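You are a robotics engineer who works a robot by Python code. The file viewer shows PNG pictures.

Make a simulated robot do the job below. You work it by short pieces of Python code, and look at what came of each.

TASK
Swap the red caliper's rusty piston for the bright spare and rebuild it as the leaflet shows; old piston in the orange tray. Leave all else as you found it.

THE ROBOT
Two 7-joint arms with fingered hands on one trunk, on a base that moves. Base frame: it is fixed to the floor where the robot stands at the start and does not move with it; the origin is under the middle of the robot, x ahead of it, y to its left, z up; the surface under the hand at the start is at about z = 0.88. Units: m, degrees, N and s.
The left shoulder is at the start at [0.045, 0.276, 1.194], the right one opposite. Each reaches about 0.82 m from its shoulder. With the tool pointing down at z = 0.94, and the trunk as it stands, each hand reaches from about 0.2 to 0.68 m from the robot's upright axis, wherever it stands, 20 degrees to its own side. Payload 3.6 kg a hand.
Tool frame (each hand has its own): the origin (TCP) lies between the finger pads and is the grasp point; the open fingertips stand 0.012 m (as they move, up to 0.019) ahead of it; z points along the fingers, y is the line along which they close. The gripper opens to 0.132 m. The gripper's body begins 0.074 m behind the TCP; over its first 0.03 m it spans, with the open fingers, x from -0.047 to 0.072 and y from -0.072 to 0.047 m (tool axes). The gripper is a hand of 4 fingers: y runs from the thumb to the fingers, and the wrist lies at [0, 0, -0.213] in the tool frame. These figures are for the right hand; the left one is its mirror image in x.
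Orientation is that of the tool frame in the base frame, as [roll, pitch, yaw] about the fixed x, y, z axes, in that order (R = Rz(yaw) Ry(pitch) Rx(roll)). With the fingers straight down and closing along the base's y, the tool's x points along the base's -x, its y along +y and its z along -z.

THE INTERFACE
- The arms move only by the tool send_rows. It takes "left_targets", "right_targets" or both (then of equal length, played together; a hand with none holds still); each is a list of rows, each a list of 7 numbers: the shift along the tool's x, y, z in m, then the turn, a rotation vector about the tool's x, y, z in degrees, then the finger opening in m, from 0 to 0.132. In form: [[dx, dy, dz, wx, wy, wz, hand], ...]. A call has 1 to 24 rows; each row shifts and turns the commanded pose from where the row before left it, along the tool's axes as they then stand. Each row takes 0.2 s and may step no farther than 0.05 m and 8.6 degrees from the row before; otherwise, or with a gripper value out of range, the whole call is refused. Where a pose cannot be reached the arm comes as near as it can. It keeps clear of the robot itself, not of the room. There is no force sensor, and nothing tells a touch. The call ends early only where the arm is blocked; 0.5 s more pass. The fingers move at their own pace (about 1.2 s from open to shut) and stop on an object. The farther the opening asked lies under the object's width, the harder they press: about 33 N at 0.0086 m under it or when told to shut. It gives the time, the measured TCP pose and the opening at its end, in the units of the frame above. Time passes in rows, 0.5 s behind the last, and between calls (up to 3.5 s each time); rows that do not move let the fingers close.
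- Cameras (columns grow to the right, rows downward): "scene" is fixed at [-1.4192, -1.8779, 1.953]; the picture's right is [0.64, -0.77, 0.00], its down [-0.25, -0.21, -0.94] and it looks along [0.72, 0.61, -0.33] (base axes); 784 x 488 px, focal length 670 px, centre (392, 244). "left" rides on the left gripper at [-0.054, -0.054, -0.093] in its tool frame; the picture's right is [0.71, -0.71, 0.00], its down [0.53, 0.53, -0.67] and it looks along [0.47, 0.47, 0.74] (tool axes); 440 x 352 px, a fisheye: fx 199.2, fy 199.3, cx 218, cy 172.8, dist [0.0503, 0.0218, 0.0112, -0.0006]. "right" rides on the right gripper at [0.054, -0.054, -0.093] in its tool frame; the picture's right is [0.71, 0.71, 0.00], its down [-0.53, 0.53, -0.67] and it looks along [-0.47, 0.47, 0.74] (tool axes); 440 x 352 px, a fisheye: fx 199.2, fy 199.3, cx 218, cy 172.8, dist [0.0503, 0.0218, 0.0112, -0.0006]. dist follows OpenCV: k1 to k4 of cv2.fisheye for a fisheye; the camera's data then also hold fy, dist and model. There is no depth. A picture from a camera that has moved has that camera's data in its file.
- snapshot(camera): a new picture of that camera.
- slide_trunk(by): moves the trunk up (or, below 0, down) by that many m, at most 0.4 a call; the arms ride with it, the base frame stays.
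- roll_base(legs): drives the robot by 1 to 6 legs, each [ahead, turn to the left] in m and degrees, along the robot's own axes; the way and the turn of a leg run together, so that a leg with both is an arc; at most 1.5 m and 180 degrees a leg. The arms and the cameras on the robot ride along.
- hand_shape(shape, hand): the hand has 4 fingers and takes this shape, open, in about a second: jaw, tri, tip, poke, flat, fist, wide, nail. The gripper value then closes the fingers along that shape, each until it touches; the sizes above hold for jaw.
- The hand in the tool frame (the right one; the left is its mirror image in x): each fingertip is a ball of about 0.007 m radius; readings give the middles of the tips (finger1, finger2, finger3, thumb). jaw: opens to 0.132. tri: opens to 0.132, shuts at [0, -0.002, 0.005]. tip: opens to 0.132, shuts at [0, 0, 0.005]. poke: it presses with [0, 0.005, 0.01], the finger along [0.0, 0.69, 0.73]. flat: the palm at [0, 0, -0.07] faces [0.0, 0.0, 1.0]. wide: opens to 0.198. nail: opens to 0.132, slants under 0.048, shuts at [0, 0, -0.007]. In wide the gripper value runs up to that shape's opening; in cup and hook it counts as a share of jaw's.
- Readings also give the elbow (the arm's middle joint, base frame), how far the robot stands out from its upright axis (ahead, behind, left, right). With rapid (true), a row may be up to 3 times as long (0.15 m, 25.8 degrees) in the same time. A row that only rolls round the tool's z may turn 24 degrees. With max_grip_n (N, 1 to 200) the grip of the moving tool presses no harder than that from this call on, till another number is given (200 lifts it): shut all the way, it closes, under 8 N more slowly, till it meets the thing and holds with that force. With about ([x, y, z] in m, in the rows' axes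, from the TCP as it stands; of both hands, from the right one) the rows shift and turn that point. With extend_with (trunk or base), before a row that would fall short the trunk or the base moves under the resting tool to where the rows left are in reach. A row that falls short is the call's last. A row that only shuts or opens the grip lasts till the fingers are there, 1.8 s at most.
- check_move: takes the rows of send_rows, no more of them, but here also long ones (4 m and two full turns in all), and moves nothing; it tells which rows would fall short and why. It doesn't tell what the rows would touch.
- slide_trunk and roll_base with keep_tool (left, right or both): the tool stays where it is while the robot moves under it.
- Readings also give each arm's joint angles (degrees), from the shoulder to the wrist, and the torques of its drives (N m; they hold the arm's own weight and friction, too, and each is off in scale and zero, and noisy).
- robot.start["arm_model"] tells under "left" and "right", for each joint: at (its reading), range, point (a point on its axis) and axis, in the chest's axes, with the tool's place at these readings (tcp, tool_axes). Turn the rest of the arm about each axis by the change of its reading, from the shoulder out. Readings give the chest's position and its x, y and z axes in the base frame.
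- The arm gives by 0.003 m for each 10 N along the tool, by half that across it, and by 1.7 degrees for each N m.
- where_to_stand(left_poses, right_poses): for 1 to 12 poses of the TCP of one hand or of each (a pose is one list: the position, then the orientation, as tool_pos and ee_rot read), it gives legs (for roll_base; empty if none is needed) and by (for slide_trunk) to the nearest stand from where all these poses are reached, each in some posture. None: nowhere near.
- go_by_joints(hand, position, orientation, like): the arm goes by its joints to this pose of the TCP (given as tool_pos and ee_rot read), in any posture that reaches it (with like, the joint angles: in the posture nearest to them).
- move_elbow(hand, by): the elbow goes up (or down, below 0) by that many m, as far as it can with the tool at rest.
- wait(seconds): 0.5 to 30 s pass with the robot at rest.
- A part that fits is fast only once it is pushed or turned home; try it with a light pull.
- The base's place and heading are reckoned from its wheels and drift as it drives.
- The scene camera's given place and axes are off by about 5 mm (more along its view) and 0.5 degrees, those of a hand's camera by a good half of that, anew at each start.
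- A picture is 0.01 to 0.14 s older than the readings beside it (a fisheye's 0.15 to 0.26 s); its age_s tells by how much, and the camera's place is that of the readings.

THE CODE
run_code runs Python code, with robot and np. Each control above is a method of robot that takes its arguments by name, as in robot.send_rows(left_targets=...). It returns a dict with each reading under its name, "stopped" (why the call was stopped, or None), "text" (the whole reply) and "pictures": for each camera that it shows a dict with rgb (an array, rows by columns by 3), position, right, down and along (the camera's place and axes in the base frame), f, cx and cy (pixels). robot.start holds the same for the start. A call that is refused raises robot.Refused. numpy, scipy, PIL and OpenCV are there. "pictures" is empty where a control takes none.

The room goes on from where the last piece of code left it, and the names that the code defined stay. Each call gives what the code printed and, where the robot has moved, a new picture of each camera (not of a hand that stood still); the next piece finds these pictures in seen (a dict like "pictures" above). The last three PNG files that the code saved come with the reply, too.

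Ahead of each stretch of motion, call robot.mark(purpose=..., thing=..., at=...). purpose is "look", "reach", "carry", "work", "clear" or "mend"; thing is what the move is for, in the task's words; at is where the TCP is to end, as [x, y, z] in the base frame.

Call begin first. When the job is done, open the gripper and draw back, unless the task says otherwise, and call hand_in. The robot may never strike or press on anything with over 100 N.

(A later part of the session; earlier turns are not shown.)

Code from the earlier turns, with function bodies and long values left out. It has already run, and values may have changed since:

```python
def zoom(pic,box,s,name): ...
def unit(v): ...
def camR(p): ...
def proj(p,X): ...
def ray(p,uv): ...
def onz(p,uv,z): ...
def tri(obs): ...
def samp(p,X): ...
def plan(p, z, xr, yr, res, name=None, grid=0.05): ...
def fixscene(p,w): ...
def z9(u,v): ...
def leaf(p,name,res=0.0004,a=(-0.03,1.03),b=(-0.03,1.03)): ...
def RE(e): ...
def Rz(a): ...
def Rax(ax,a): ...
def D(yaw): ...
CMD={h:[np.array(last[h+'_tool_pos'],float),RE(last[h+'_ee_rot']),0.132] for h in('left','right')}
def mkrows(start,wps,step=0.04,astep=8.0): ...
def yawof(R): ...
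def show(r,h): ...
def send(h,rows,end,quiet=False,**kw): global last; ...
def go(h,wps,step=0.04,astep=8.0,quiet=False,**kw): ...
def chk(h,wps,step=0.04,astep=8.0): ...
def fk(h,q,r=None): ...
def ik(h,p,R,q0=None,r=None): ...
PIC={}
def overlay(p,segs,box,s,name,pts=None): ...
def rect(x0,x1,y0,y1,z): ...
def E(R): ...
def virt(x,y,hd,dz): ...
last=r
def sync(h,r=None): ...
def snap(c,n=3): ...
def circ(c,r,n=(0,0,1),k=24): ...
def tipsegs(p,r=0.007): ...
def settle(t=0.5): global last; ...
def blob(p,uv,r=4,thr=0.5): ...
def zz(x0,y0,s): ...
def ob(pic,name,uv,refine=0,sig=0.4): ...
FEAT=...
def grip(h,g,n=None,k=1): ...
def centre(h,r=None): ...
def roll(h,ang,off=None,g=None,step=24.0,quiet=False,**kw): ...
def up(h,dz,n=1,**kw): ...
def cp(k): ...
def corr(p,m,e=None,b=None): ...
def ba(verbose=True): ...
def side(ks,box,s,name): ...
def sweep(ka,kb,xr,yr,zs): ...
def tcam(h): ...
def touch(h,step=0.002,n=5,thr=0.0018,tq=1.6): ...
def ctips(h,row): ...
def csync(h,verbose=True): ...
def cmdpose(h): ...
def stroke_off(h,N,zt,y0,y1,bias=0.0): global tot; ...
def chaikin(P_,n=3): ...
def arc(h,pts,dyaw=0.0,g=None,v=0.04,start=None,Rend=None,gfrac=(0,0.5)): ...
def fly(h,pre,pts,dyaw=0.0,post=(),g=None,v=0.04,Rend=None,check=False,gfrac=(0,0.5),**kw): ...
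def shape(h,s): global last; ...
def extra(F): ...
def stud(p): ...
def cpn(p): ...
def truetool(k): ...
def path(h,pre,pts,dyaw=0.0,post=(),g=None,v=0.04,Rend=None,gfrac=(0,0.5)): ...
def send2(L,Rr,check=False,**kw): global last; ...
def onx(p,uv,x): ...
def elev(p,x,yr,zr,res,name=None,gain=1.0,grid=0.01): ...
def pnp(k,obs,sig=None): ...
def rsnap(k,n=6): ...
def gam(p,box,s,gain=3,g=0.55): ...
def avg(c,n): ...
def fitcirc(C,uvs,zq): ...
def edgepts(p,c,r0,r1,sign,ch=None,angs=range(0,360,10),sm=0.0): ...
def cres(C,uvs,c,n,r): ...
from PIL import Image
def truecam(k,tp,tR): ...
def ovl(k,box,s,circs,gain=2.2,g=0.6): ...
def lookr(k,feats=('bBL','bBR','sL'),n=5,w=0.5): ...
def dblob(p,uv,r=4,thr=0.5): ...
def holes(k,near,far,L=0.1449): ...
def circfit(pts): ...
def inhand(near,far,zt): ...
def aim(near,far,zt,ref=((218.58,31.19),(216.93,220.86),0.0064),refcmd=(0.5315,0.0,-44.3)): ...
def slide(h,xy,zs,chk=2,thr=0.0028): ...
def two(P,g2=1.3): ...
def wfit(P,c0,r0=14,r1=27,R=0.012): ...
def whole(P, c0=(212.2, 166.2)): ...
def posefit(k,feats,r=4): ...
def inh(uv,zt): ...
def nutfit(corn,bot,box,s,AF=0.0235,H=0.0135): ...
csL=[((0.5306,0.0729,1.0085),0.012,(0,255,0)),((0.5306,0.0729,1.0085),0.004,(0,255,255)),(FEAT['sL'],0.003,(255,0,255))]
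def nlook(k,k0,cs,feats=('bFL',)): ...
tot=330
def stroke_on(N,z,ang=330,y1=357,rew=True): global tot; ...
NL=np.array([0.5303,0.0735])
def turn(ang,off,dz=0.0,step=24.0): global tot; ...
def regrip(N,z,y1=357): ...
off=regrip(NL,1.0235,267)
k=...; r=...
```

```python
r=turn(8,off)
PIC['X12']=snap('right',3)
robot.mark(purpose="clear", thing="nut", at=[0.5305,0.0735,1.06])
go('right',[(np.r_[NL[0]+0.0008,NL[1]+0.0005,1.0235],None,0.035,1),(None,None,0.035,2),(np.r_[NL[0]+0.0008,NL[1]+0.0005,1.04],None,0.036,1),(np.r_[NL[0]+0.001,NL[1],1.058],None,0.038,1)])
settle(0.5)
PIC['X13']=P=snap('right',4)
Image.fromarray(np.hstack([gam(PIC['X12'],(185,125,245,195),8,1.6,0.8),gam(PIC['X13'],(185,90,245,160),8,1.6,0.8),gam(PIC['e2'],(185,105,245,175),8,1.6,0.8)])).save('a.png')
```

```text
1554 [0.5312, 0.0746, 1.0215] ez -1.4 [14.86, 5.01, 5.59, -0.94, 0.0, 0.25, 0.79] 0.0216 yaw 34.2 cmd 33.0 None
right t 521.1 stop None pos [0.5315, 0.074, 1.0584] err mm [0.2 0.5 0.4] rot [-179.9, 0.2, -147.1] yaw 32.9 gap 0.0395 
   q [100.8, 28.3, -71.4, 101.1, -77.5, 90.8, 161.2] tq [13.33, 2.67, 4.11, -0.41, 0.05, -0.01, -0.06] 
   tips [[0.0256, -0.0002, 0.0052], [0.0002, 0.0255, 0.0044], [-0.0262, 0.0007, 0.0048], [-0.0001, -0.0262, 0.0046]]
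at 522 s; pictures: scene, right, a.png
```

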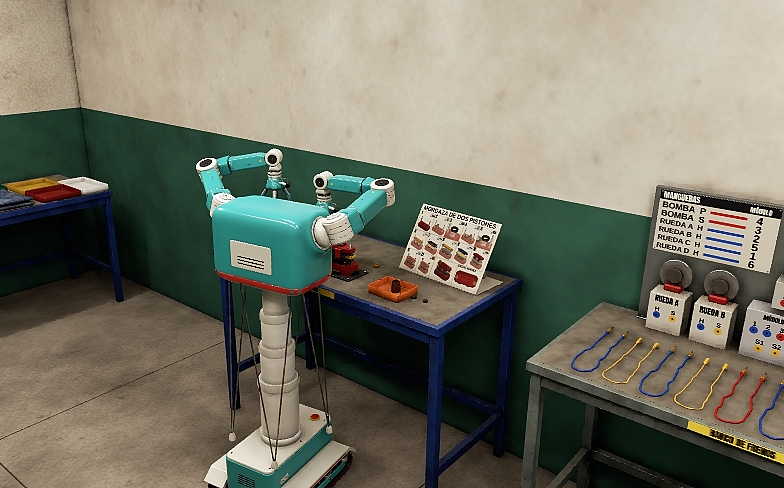

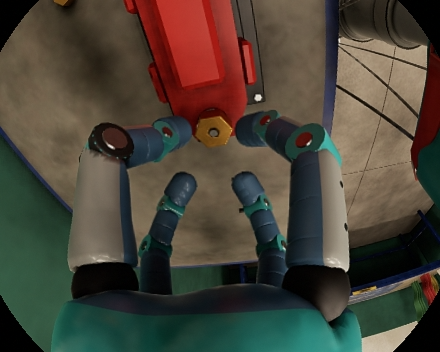

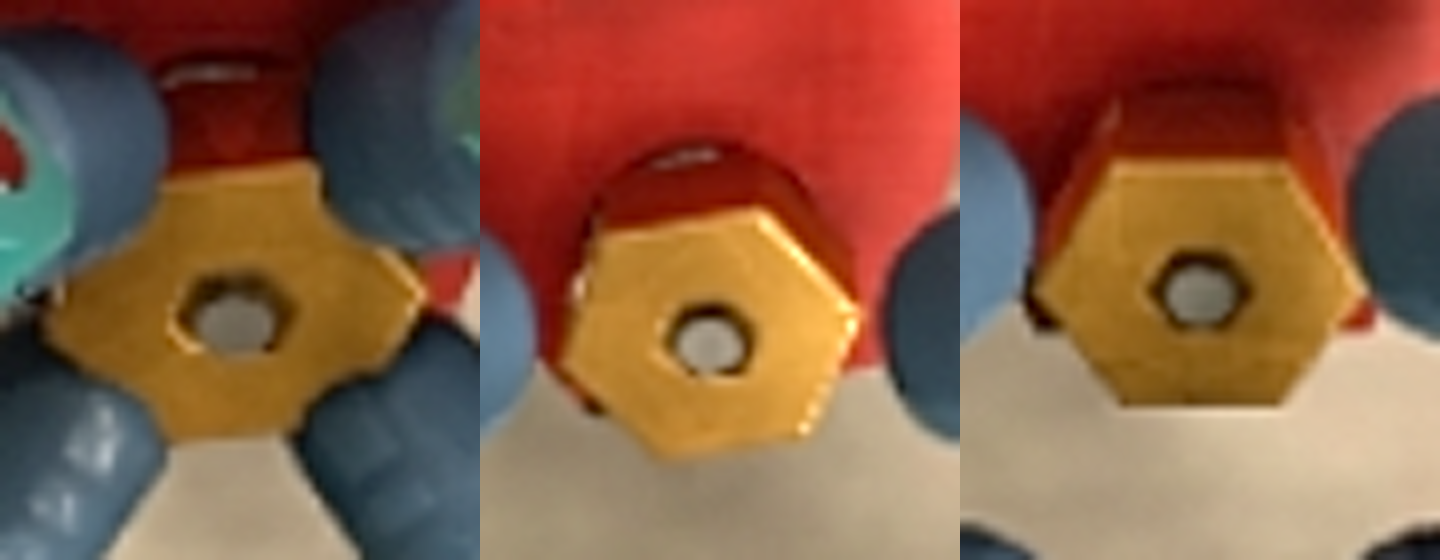

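```python
robot.mark(purpose="reach", thing="nut", at=[0.6798,-0.091,0.894])
args=('right',[],[(0.57,0.04,1.075),(0.6798,-0.091,1.03),(0.6798,-0.091,0.918)],177)
fly(*args,g=0.038)
settle(0.5); print(last['right_finger_gap'],last['right_fingertips'])
PIC['Y0']=P=snap('right',4)
Image.fromarray(gam(P,(175,105,250,175),12,1.3,0.8)).save('a.png')
```

```text
right t 526.4 stop None pos [0.68, -0.0917, 0.9192] err mm [ 0.2 -0.7  1.2] rot [179.8, 0.2, 30.4] yaw -149.6 gap 0.0395 
   q [74.9, 47.9, -71.7, 95.8, -95.3, 85.9, -47.6] tq [14.61, 3.5, 4.63, 0.95, 0.09, -0.07, -0.05] 
   tips [[0.0256, -0.0002, 0.0052], [0.0002, 0.0255, 0.0044], [-0.0262, 0.0007, 0.0048], [-0.0001, -0.0262, 0.0046]]
0.0395 [[0.0256, -0.0002, 0.0052], [0.0002, 0.0255, 0.0044], [-0.0262, 0.0007, 0.0048], [-0.0001, -0.0262, 0.0046]]
at 527 s; pictures: scene, right, a.png
```

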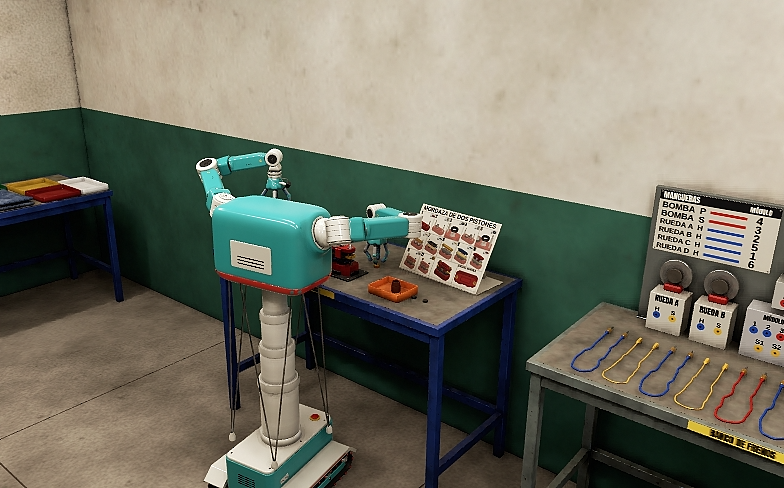

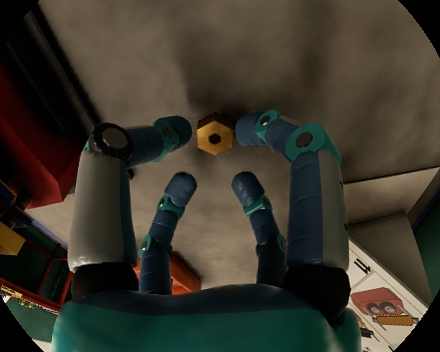

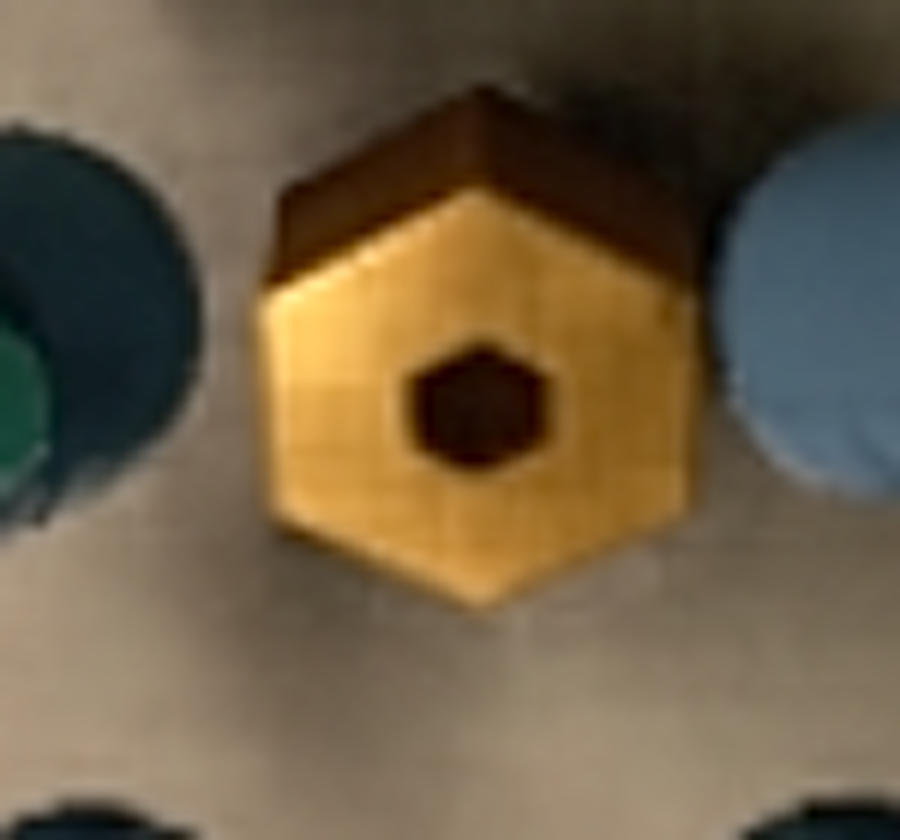

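```python
n=onz(cp('Y0'),(175+480/12-0.5,105+408/12-0.5),0.895); print(n)
xy=n[:2]+np.array([-0.0006,0.0005])
go('right',[(np.r_[xy,0.903],None,0.036,1),(np.r_[xy,0.8945],None,0.035,1)])
grip('right',0.0,25)
robot.mark(purpose="carry", thing="nut", at=[0.5314,-0.072,1.025])
go('right',[(np.r_[xy,0.901],None,None,1),(np.r_[xy,0.918],None,None,1)])
PIC['Y1']=P=snap('right',4)
Image.fromarray(np.hstack([gam(PIC[k],(185,125,245,195),12,1.5,0.8) for k in ('Y1','X1')])).save('a.png')
```

```text
[ 0.68049393 -0.09140206  0.895     ]
right t 527.9 stop None pos [0.6803, -0.0915, 0.8951] err mm [ 0.4 -0.6  0.6] rot [179.7, 0.2, 30.2] yaw -149.8 gap 0.0351 
   q [72.9, 46.7, -73.0, 94.7, -97.4, 83.8, -47.6] tq [14.4, 2.71, 4.61, 0.9, -0.03, -0.03, -0.07] 
   tips [[0.0238, 0.0001, 0.0056], [0.0009, 0.0239, 0.0047], [-0.0237, 0.0008, 0.0051], [0.0003, -0.0237, 0.0047]]
right t 529.4 stop None pos [0.6803, -0.0915, 0.8951] err mm [ 0.4 -0.6  0.6] rot [179.7, 0.2, 30.2] yaw -149.8 gap 0.0211 
   q [72.9, 46.7, -73.0, 94.7, -97.4, 83.8, -47.6] tq [15.12, 2.58, 4.32, 1.0, 0.0, 0.0, -0.06] 
   tips [[0.0166, -0.0003, 0.0057], [0.0005, 0.0164, 0.0052], [-0.0149, -0.0002, 0.0033], [0.0004, -0.0154, 0.0034]]
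right t 530.4 stop None pos [0.6808, -0.0909, 0.9184] err mm [0.9 0.  0.4] rot [179.7, 0.1, 30.2] yaw -149.8 gap 0.0211 
   q [74.8, 47.9, -71.7, 95.9, -95.3, 85.8, -47.4] tq [15.18, 2.86, 4.98, 0.35, 0.02, -0.01, -0.06] 
   tips [[0.0166, -0.0003, 0.0057], [0.0005, 0.0164, 0.0052], [-0.0149, -0.0002, 0.0033], [0.0004, -0.0154, 0.0034]]
at 530 s; pictures: scene, right, a.png
```

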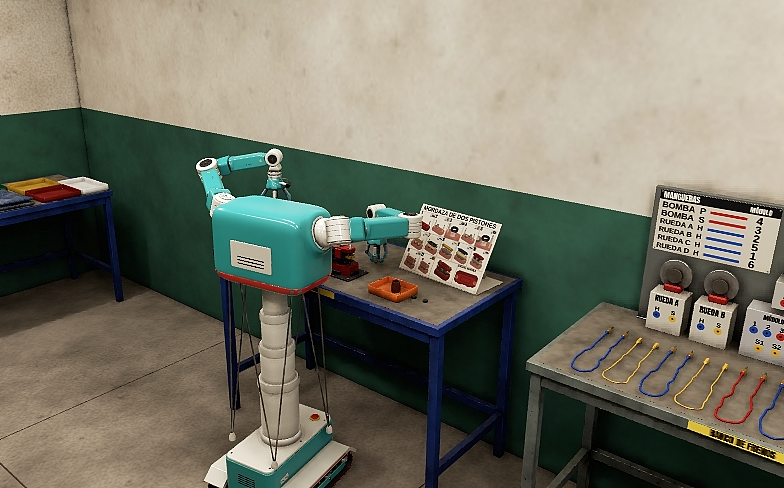

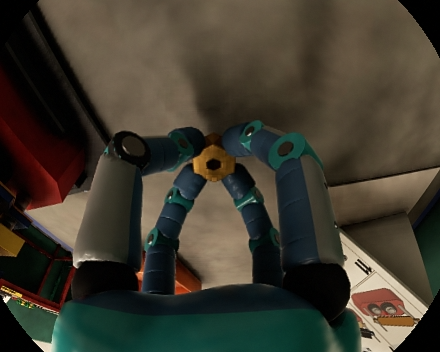

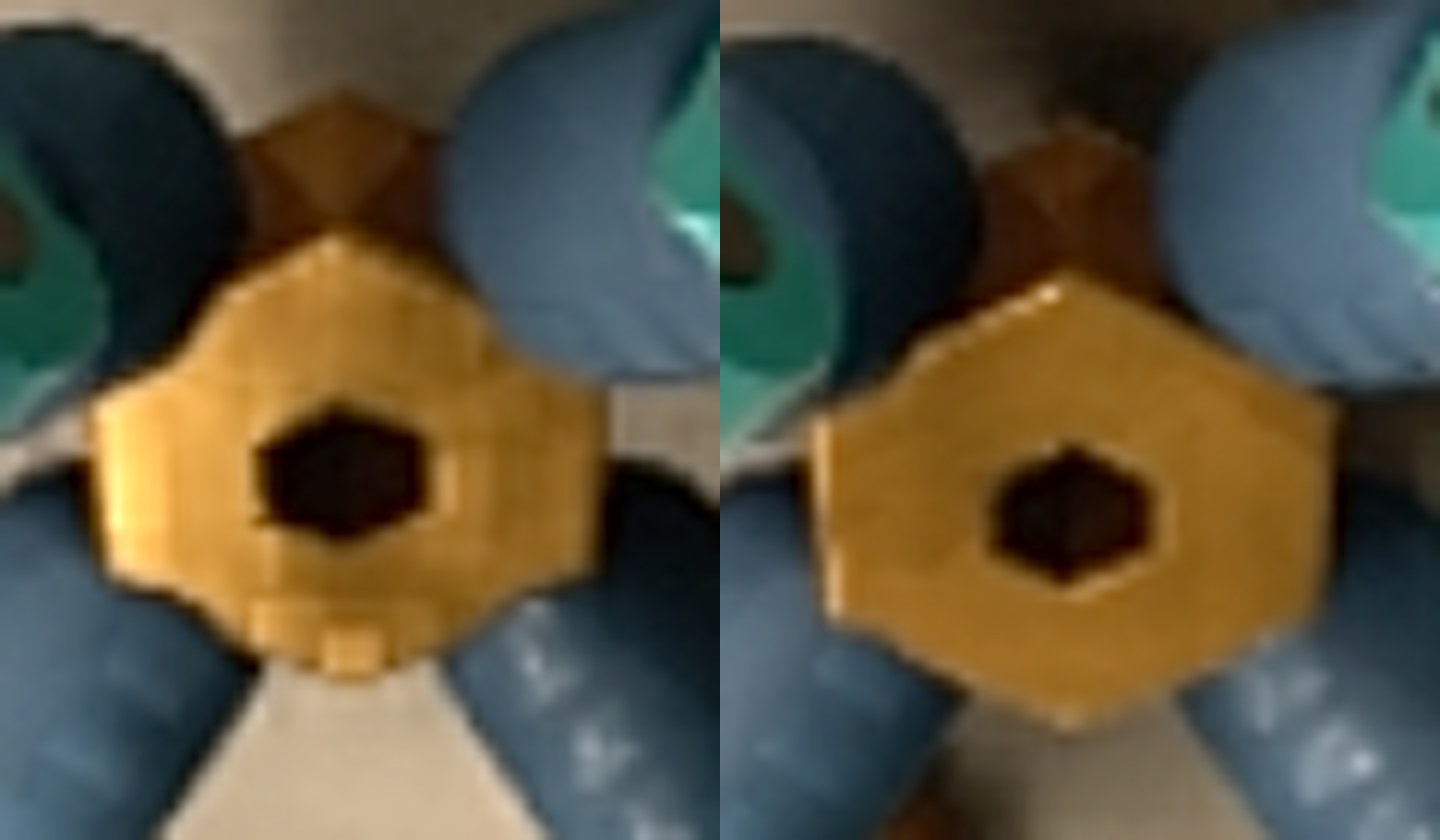

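```python
print(inh((213.8,167.6),-0.0033).round(4), inh((213.1,164.25),-0.001).round(4), centre('right'))
no=inh((213.1,164.25),-0.0008); no[2]=0; print(no)
tx=FEAT['sR'][:2]-(D(357)@no)[:2]+np.array([0,0.0005]); print(tx)
fly('right',[],[(xy[0],xy[1],1.03),(0.60,-0.08,1.08),(tx[0]+0.004,tx[1],1.075),(tx[0],tx[1],1.056)],147,post=[(np.r_[tx,1.043],None,None,1)],v=0.035)
settle(0.5)
PIC['Y2']=P=snap('right',4)
zoom(P,(0,0,440,352),2.5,'a.png')
for f in ('bBR','bFR','bBL','bFL','sR','sL'): print(f,np.round(proj(cp('Y2'),FEAT[f]),1))
```

```text
[ 0.0003  0.0003 -0.0033] [ 0.0003 -0.0004 -0.001 ] [0.00085 0.0005  0.     ]
[ 0.00021172 -0.0002531   0.        ]
[ 0.53166076 -0.07126505]
right t 534.5 stop None pos [0.5294, -0.0716, 1.0428] err mm [-2.3 -0.3 -0.2] rot [180.0, 0.2, 177.2] yaw -2.8 gap 0.0211 
   q [82.3, 50.1, -58.2, 125.8, -81.1, 99.0, -163.8] tq [12.37, 2.15, 4.12, -0.38, 0.05, -0.03, -0.09] 
   tips [[0.0166, -0.0003, 0.0057], [0.0005, 0.0164, 0.0052], [-0.0149, -0.0002, 0.0033], [0.0004, -0.0154, 0.0034]]
bBR [165.  103.1]
bFR [223.7  33.9]
bBL [270.2 181.8]
bFL [324.  143.3]
sR [213.2 144.1]
sL [317.1 222.8]
at 535 s; pictures: scene, right, a.png
```

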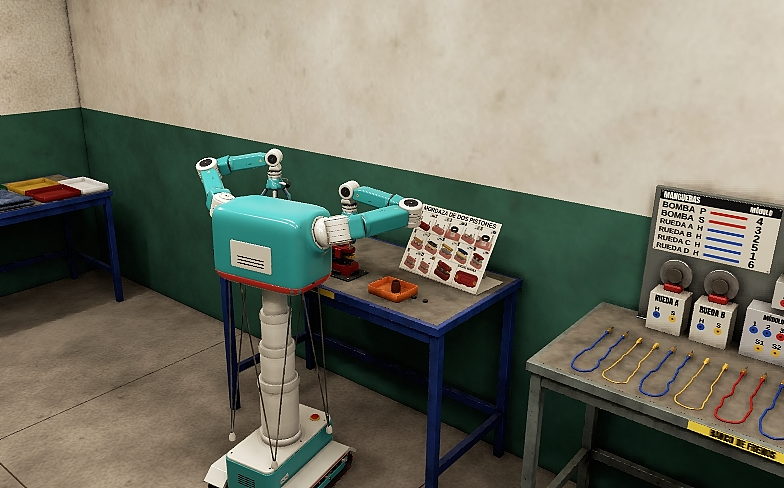

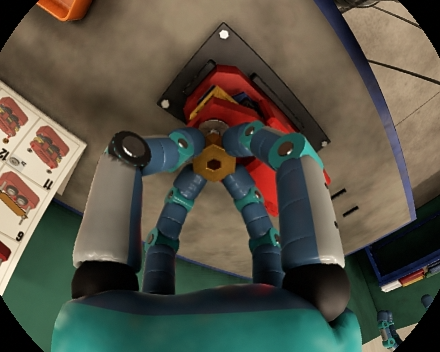

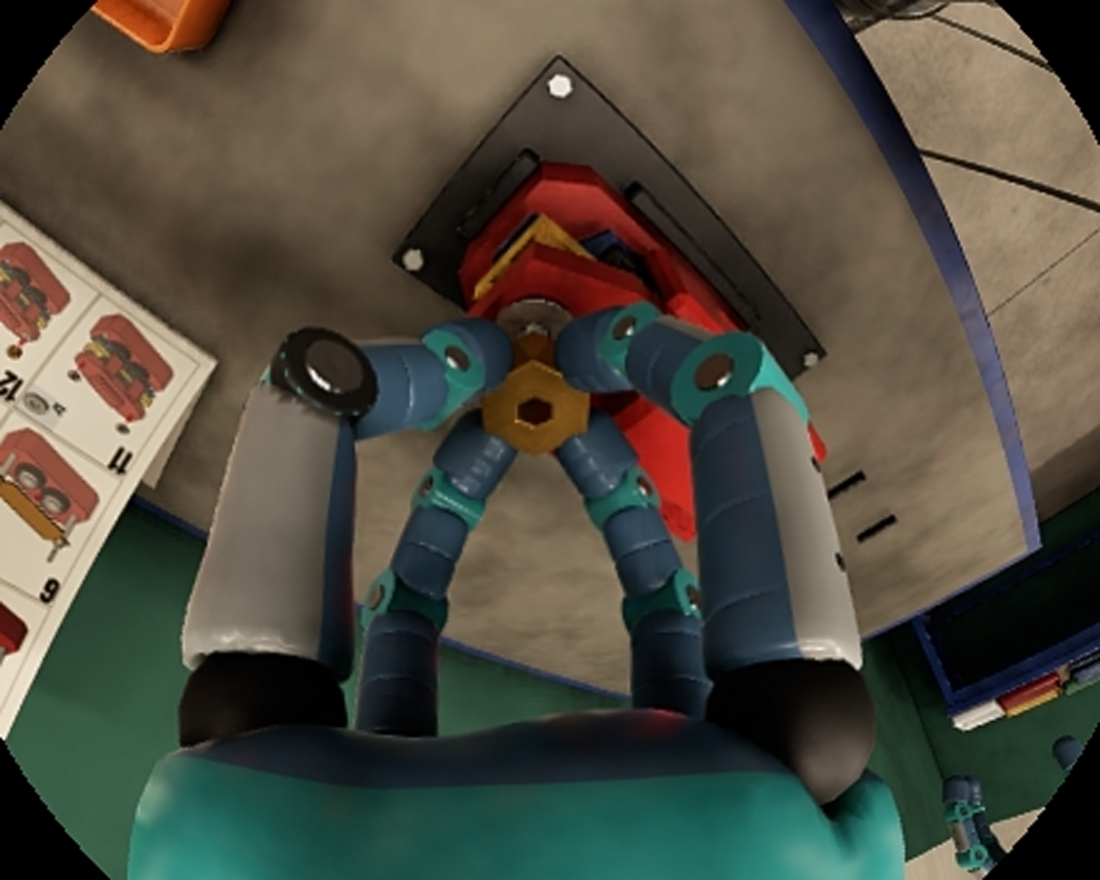

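```python
tp,tR=posefit('Y2',('bBR','bFR','bFL'))
print('nut axis',(tp+tR@no).round(4),'stud',FEAT['sR'].round(4))
csR=[((0.5314,-0.072,1.0085),0.012,(0,255,0)),((0.5314,-0.072,1.0085),0.004,(0,255,255)),(FEAT['sR'],0.003,(255,0,255))]
Image.fromarray(np.hstack([ovl('Y2',(185,112,245,190),11,csR,1.6,0.8),ovl('X2',(185,112,245,190),11,csL,1.6,0.8)])).save('a.png')
```

```text
Y2 true tool [ 0.5311 -0.0716  1.0428] yaw -2.81 z [ 0.0022 -0.0022 -1.    ] cmd [ 0.5317 -0.0713  1.043 ] res [-0.1 -0.4  0.2  0.5 -0.1 -0.5]
nut axis [ 0.5309 -0.0719  1.0428] stud [ 0.5314 -0.072   1.0234]
at 535 s; pictures: a.png
```

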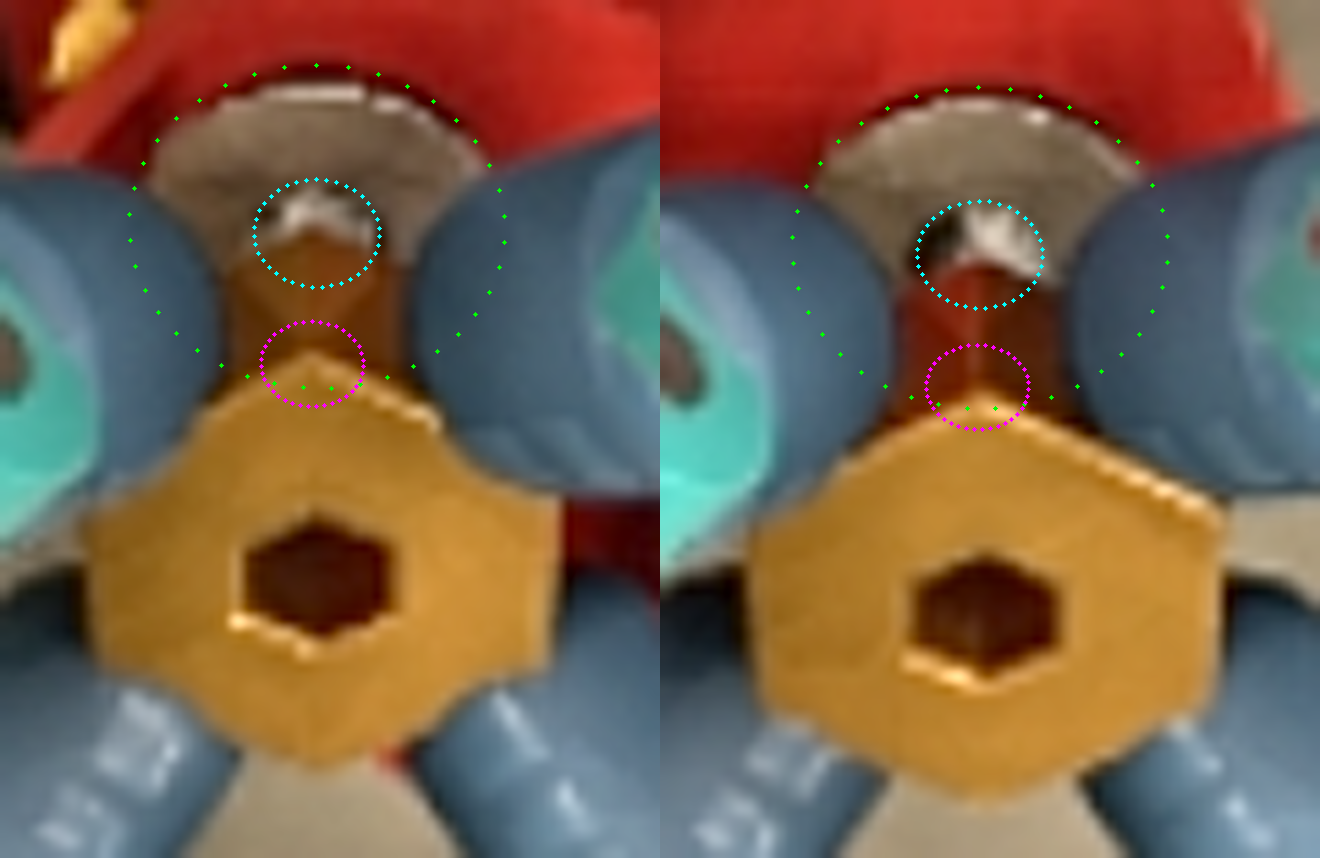

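```python
NX=np.array([0.5322,-0.0711])
go('right',[(np.r_[NX,1.038],None,None,1),(np.r_[NX,1.0335],None,None,1)])
nlook('Y3','Y2',csR,('bBR','bFR','bFL'))
```

```text
right t 535.7 stop None pos [0.5313, -0.0711, 1.0343] err mm [-0.9  0.   0.8] rot [-179.9, 0.2, 177.1] yaw -2.9 gap 0.0211 
   q [81.8, 50.0, -59.7, 126.0, -82.5, 97.9, -163.8] tq [13.11, 1.77, 4.23, 0.32, 0.07, -0.05, -0.07] 
   tips [[0.0166, -0.0003, 0.0057], [0.0005, 0.0164, 0.0052], [-0.0149, -0.0002, 0.0033], [0.0004, -0.0154, 0.0034]]
[0.5311, -0.071, 1.0345] [12.6, 2.73, 4.29, -0.25, 0.07, 0.0, -0.04] 0.0211
Y3 true tool [ 0.5315 -0.0711  1.0345] yaw -2.84 z [ 3.6e-03 -2.0e-04 -1.0e+00] cmd [ 0.5322 -0.0711  1.0335] res [ 0.6 -0.9 -0.4  0.3 -0.6  0.7]
at 536 s; pictures: scene, right, a.png
```

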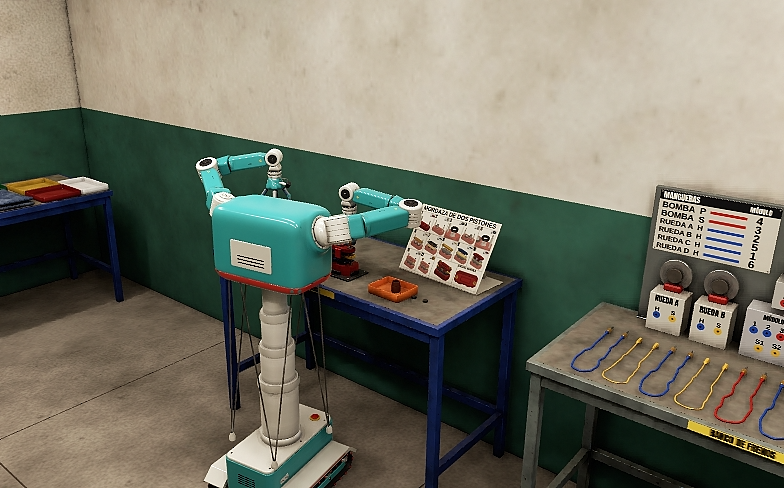

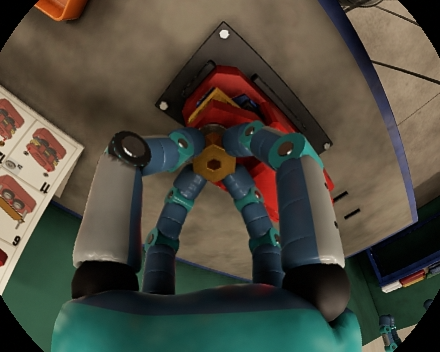

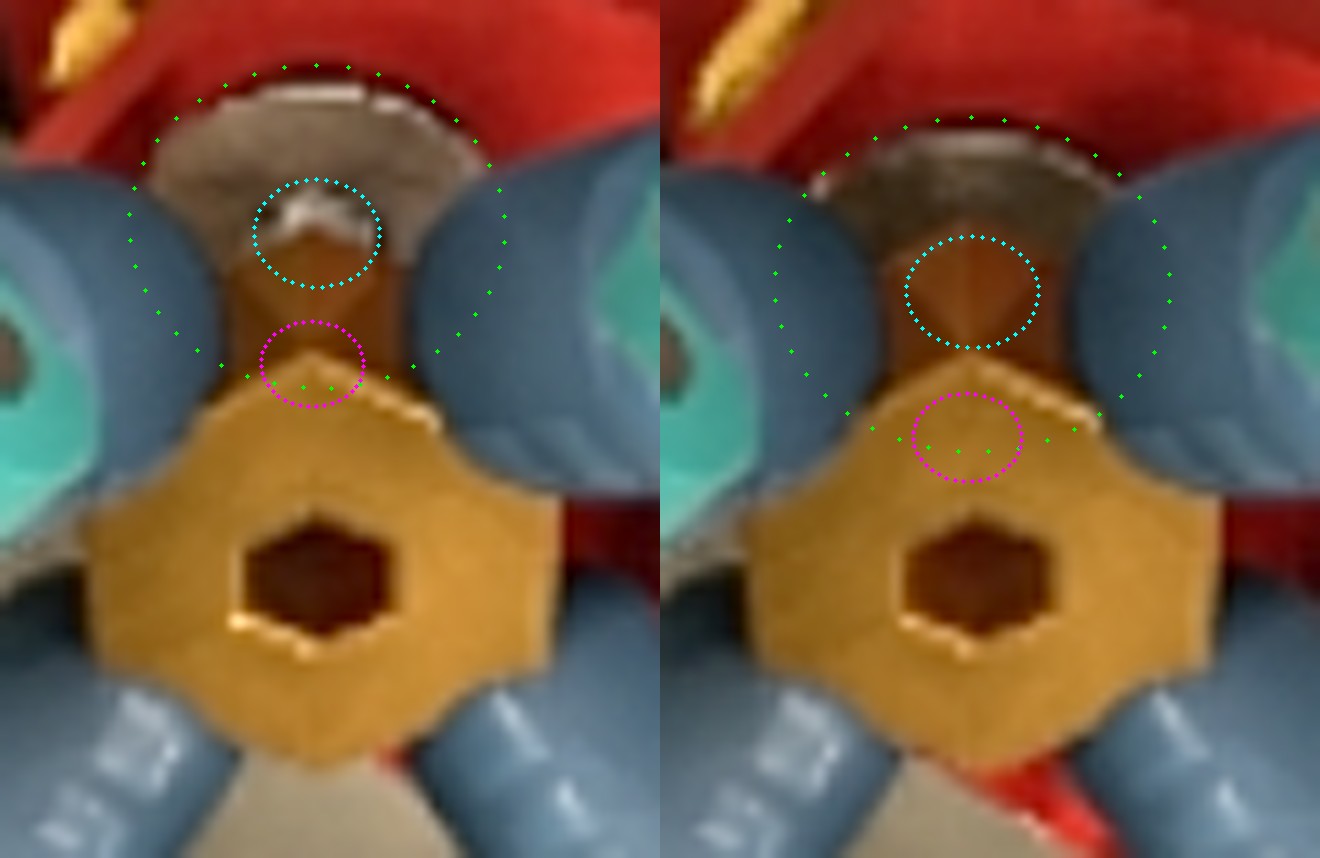

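```python
NX=np.array([0.5324,-0.0715])
go('right',[(np.r_[NX,1.030],None,None,1)])
if last['right_joint torques'][2]>3.5:
    go('right',[(np.r_[NX,1.027],None,None,1),(np.r_[NX,1.0248],None,None,1)])
nlook('Y4','Y3',csR,('bBR','bFR','bFL'))
```

```text
right t 537.6 stop None pos [0.5336, -0.0713, 1.0297] err mm [ 1.2  0.2 -0.3] rot [-179.9, 0.2, 177.1] yaw -2.9 gap 0.0211 
   q [81.2, 50.1, -60.0, 126.0, -83.2, 97.6, -164.1] tq [12.63, 3.16, 4.51, 0.24, 0.17, 0.02, -0.08] 
   tips [[0.0166, -0.0003, 0.0057], [0.0005, 0.0164, 0.0052], [-0.0149, -0.0002, 0.0033], [0.0004, -0.0154, 0.0034]]
right t 538.3 stop None pos [0.5313, -0.0723, 1.026] err mm [-1.1 -0.8  1.2] rot [180.0, 0.2, 177.1] yaw -2.9 gap 0.0211 
   q [80.8, 50.1, -60.3, 126.2, -83.8, 97.3, -164.2] tq [11.67, 2.66, 3.04, 0.1, 0.03, 0.61, 0.01] 
   tips [[0.0166, -0.0003, 0.0057], [0.0005, 0.0164, 0.0052], [-0.0145, 0.0003, 0.0056], [0.0004, -0.0154, 0.0034]]
[0.5313, -0.0723, 1.026] [11.64, 2.8, 2.83, -0.19, 0.05, 0.6, -0.08] 0.0211
Y4 true tool [ 0.5329 -0.0718  1.0253] yaw -2.88 z [ 1.8e-03  8.0e-04 -1.0e+00] cmd [ 0.5324 -0.0715  1.0248] res [ 0.2  0.3  0.4 -0.5 -0.6  0.3]
at 539 s; pictures: scene, right, a.png
```

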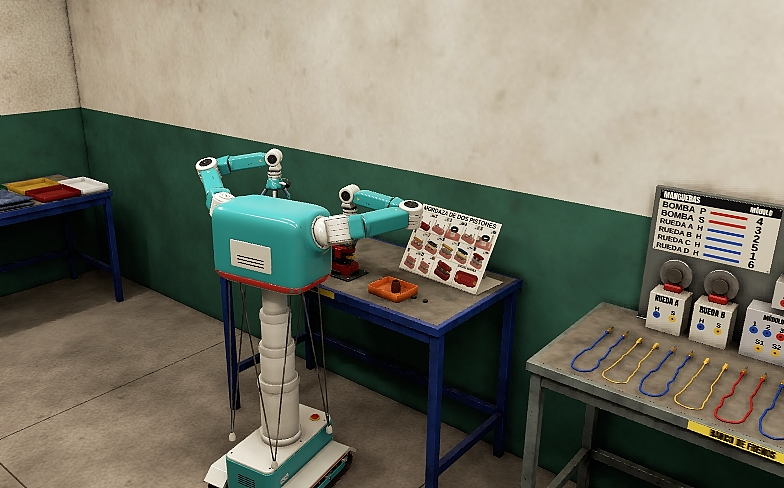

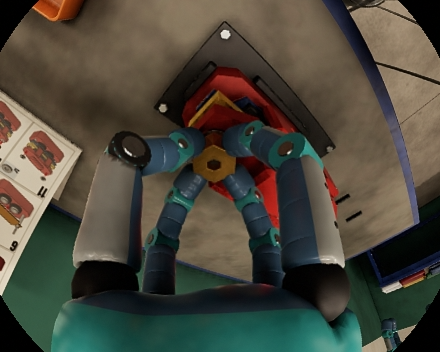

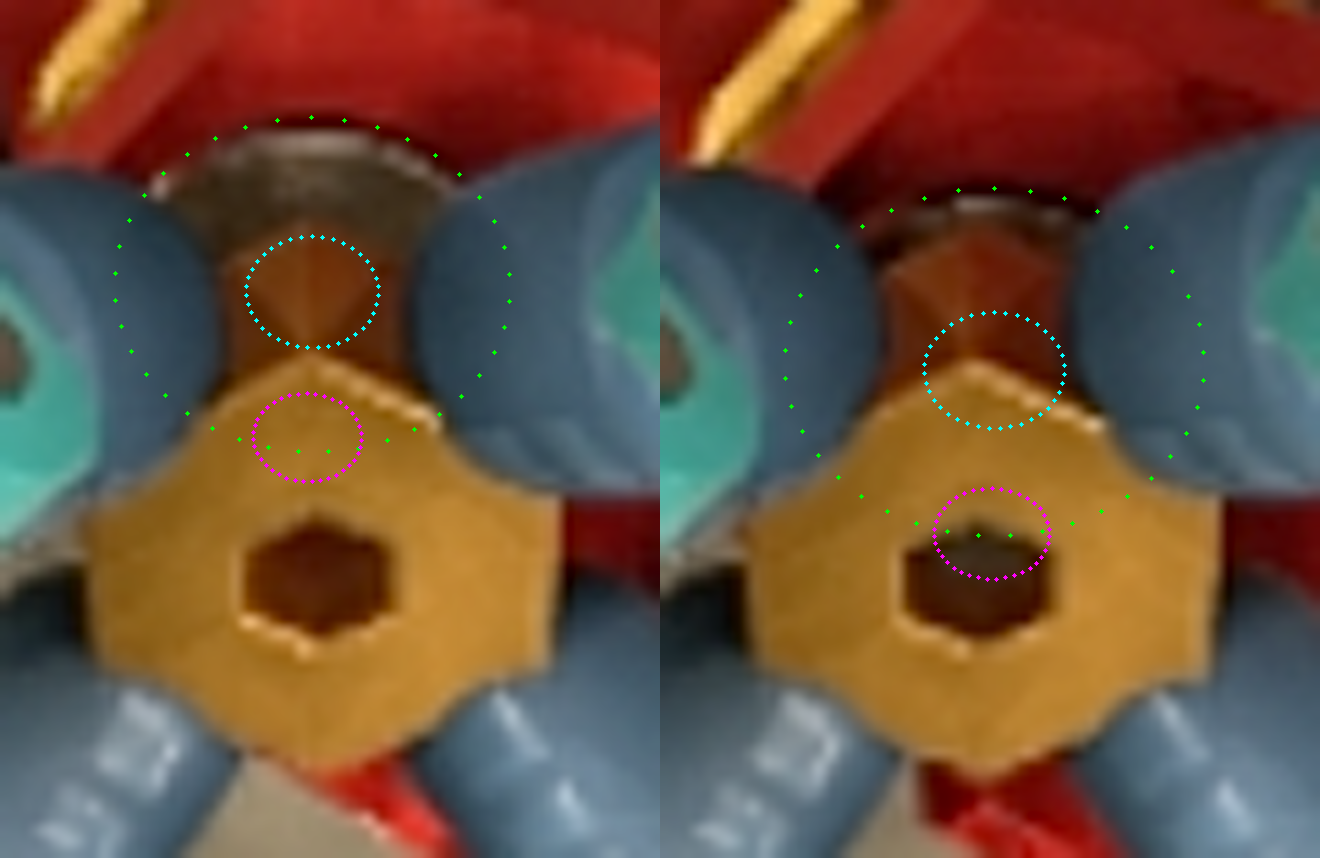

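```python
robot.mark(purpose="work", thing="nut", at=[0.5316,-0.0716,1.022])
go('right',[(np.array([0.5318,-0.0714,1.024]),None,None,1)],quiet=True)
tot=0
r=turn(330,no)
p0=CMD['right'][0].copy()
go('right',[(np.r_[p0[:2],1.0285],None,None,1)])
nlook('Y5','Y4',csR,())
```

```text
330 [0.5333, -0.0732, 1.025] ez 1.0 [11.29, 2.16, 3.16, -0.36, 0.25, 0.23, 0.03] 0.0217 yaw 27.3 cmd 27.0 None
right t 543.5 stop None pos [0.5315, -0.0724, 1.0253] err mm [-0.1 -1.1 -3.2] rot [-180.0, -0.1, -152.7] yaw 27.3 gap 0.0214 
   q [94.2, 54.7, -75.8, 126.5, -78.5, 84.2, 163.7] tq [13.83, 2.06, 5.59, -0.15, 0.27, 0.02, -0.04] 
   tips [[0.0166, -0.0003, 0.0057], [0.0005, 0.0164, 0.0052], [-0.0153, -0.0002, 0.0047], [0.0004, -0.0154, 0.0034]]
[0.5315, -0.0723, 1.0253] [14.7, 2.68, 5.95, -0.7, 0.2, -0.03, -0.03] 0.0214
at 544 s; pictures: scene, right, a.png
```

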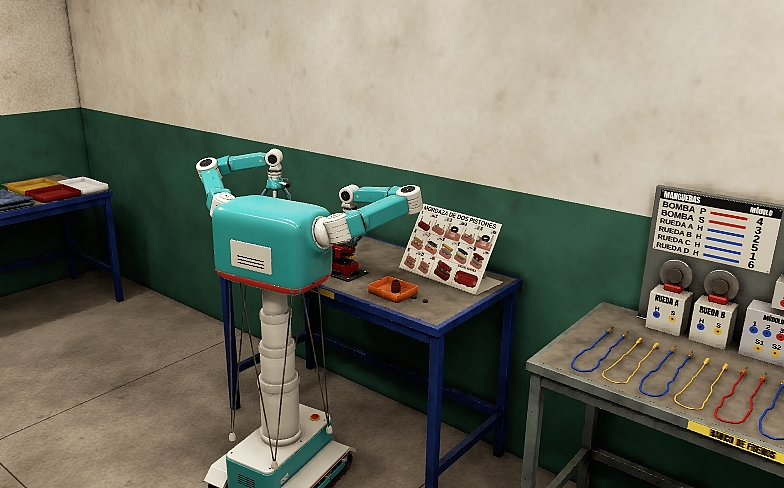

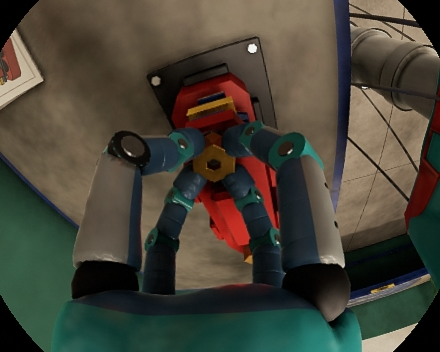

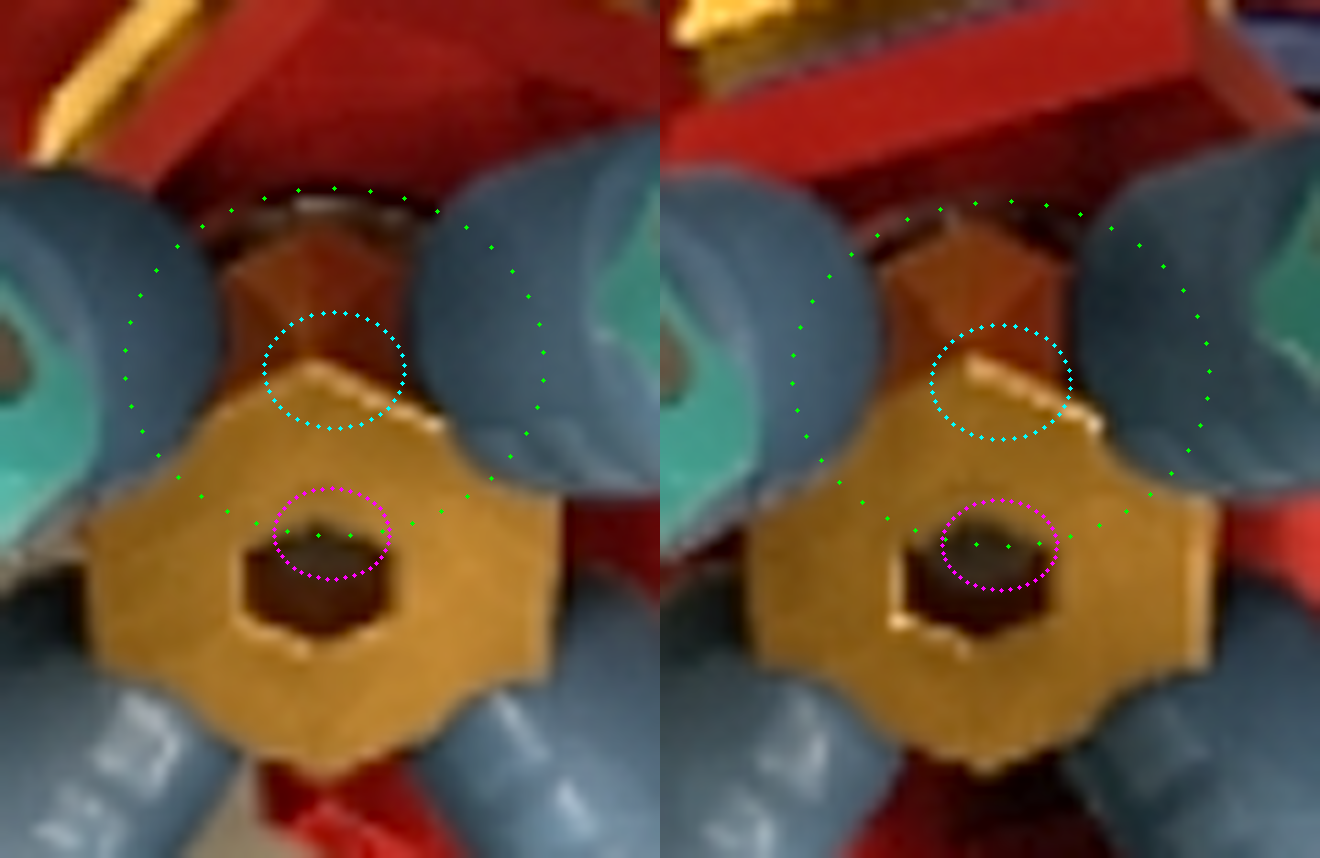

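```python
NR=np.array([0.5313,-0.0716])
for z in (1.026,1.025,1.024):
    off=regrip(NR,z)
    r=turn(330,off,0.0011)
    if r['stopped'] or abs(r['right_joint torques'][6])>0.25: break
nlook('Y6','X9',csR,())
```

```text
off [-0.0003  0.0011  0.    ] pos [0.5325, -0.0716, 1.0251] gap 0.0204 [12.98, 3.39, 4.97, -0.05, 0.16, 0.33, -0.08]
660 [0.5318, -0.0725, 1.025] ez 0.1 [13.1, 3.03, 4.46, -0.91, 0.0, 0.49, -0.11] 0.0208 yaw 27.1 cmd 27.0 None
off [-0.0005  0.0007  0.    ] pos [0.5319, -0.0727, 1.0243] gap 0.0215 [12.28, 2.18, 3.79, 0.16, -0.02, 0.13, -0.01]
990 [0.5326, -0.0734, 1.0228] ez -1.1 [12.59, 2.42, 3.54, -0.69, -0.06, 0.37, -0.02] 0.022 yaw 27.2 cmd 27.0 None
off [-0.0001  0.0005  0.    ] pos [0.5319, -0.0732, 1.0236] gap 0.022 [13.37, 2.45, 4.25, -0.38, -0.12, 0.07, -0.03]
1320 [0.5313, -0.0733, 1.022] ez -0.9 [15.3, 2.73, 6.24, -0.29, 0.75, 0.13, -0.02] 0.0221 yaw 27.3 cmd 27.0 None
[0.5313, -0.0733, 1.0221] [15.33, 2.53, 6.26, -0.41, 0.71, 0.23, -0.07] 0.0221
at 575 s; pictures: scene, right, a.png
```

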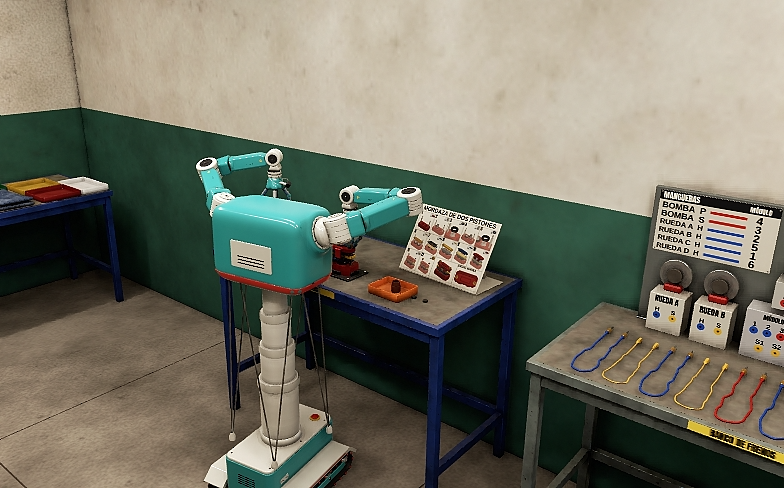

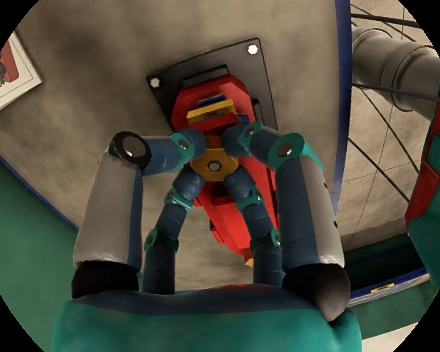

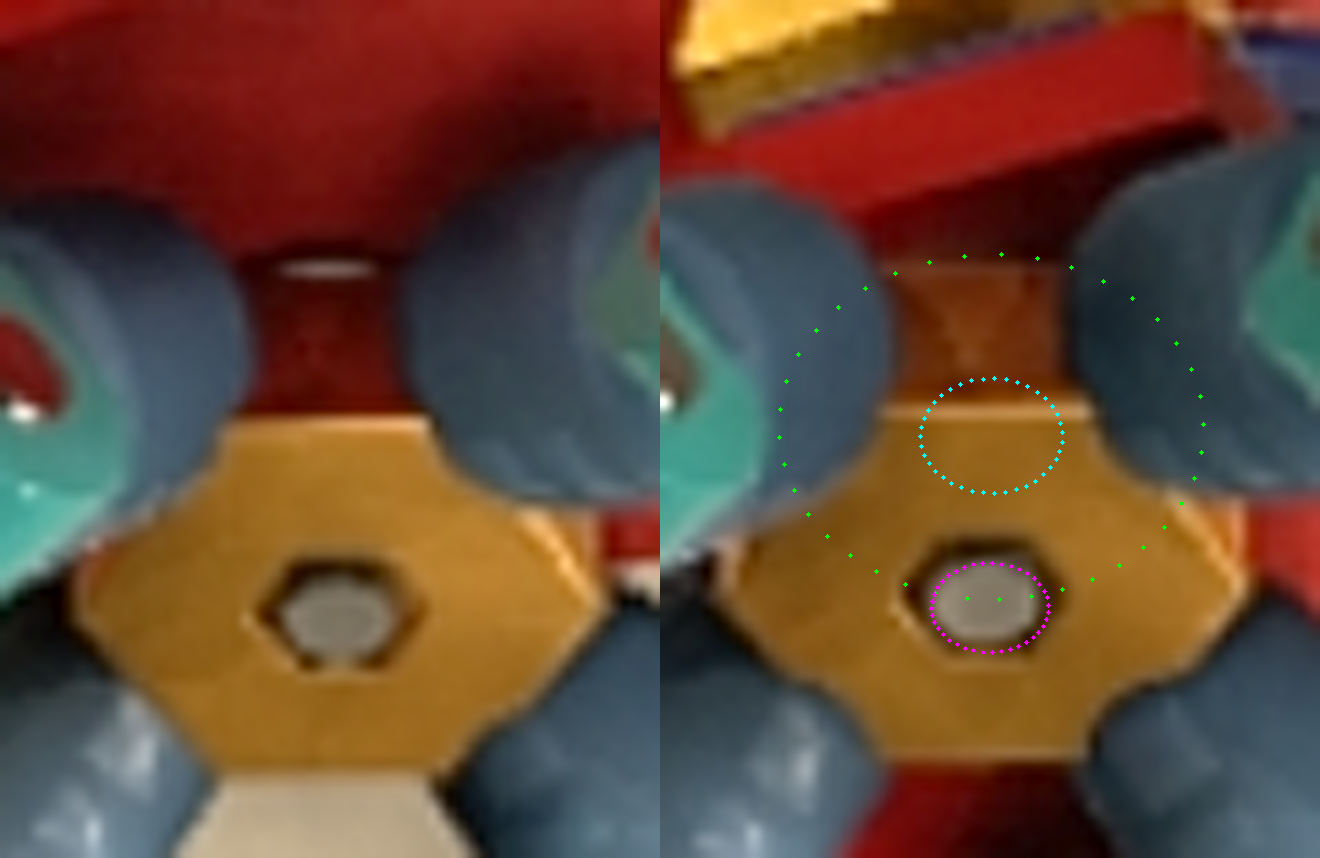

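```python
off=regrip(NR+np.array([0,-0.0003]),1.0235,297)
r=turn(150,off,0.0007)
while not r['stopped'] and yawof(CMD['right'][1])%360>40:
    tq=r['right_joint torques'][6]
    if tq>0.62: break
    r=turn(20 if tq<0.2 else 10,off)
nlook('Y7','X12',csR,())
```

```text
off [0.0018 0.0018 0.    ] pos [0.5316, -0.0731, 1.0237] gap 0.0188 [12.49, 1.81, 3.95, 0.08, -0.31, -0.04, 0.01]
1470 [0.5316, -0.072, 1.0239] ez 1.1 [13.43, 0.65, 4.3, -0.97, -0.18, -1.05, 0.01] 0.0185 yaw 147.0 cmd 147.0 None
1490 [0.5323, -0.0709, 1.0219] ez -0.9 [13.39, 1.05, 4.08, -0.82, -0.4, -0.77, 0.08] 0.0185 yaw 127.0 cmd 127.0 None
1510 [0.5328, -0.071, 1.0219] ez -0.9 [13.14, 1.79, 4.19, -1.45, -0.48, -0.89, 0.18] 0.0184 yaw 107.4 cmd 107.0 None
1530 [0.5332, -0.0707, 1.0223] ez -0.5 [13.7, 1.48, 4.5, -1.8, -0.4, -0.77, 0.37] 0.0185 yaw 87.6 cmd 87.0 None
1540 [0.5355, -0.0685, 1.0226] ez -0.2 [12.82, 2.24, 3.74, -0.58, 0.4, 0.58, 0.25] 0.0182 yaw 77.3 cmd 77.0 None
1550 [0.5351, -0.0687, 1.0213] ez -1.5 [11.97, 2.35, 2.63, 0.3, 0.85, 0.92, 0.56] 0.0182 yaw 67.9 cmd 67.0 None
1560 [0.5356, -0.0688, 1.0218] ez -1.0 [12.02, 2.36, 2.67, 0.31, 1.26, 0.71, 0.57] 0.0179 yaw 58.0 cmd 57.0 None
1570 [0.536, -0.0694, 1.0217] ez -1.1 [12.59, 1.68, 3.43, -0.1, 1.33, 0.47, 0.69] 0.0179 yaw 48.2 cmd 47.0 None
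[0.536, -0.0694, 1.0217] [12.13, 2.31, 3.84, 0.34, 1.33, 0.23, 0.66] 0.0179
at 589 s; pictures: scene, right, a.png
```

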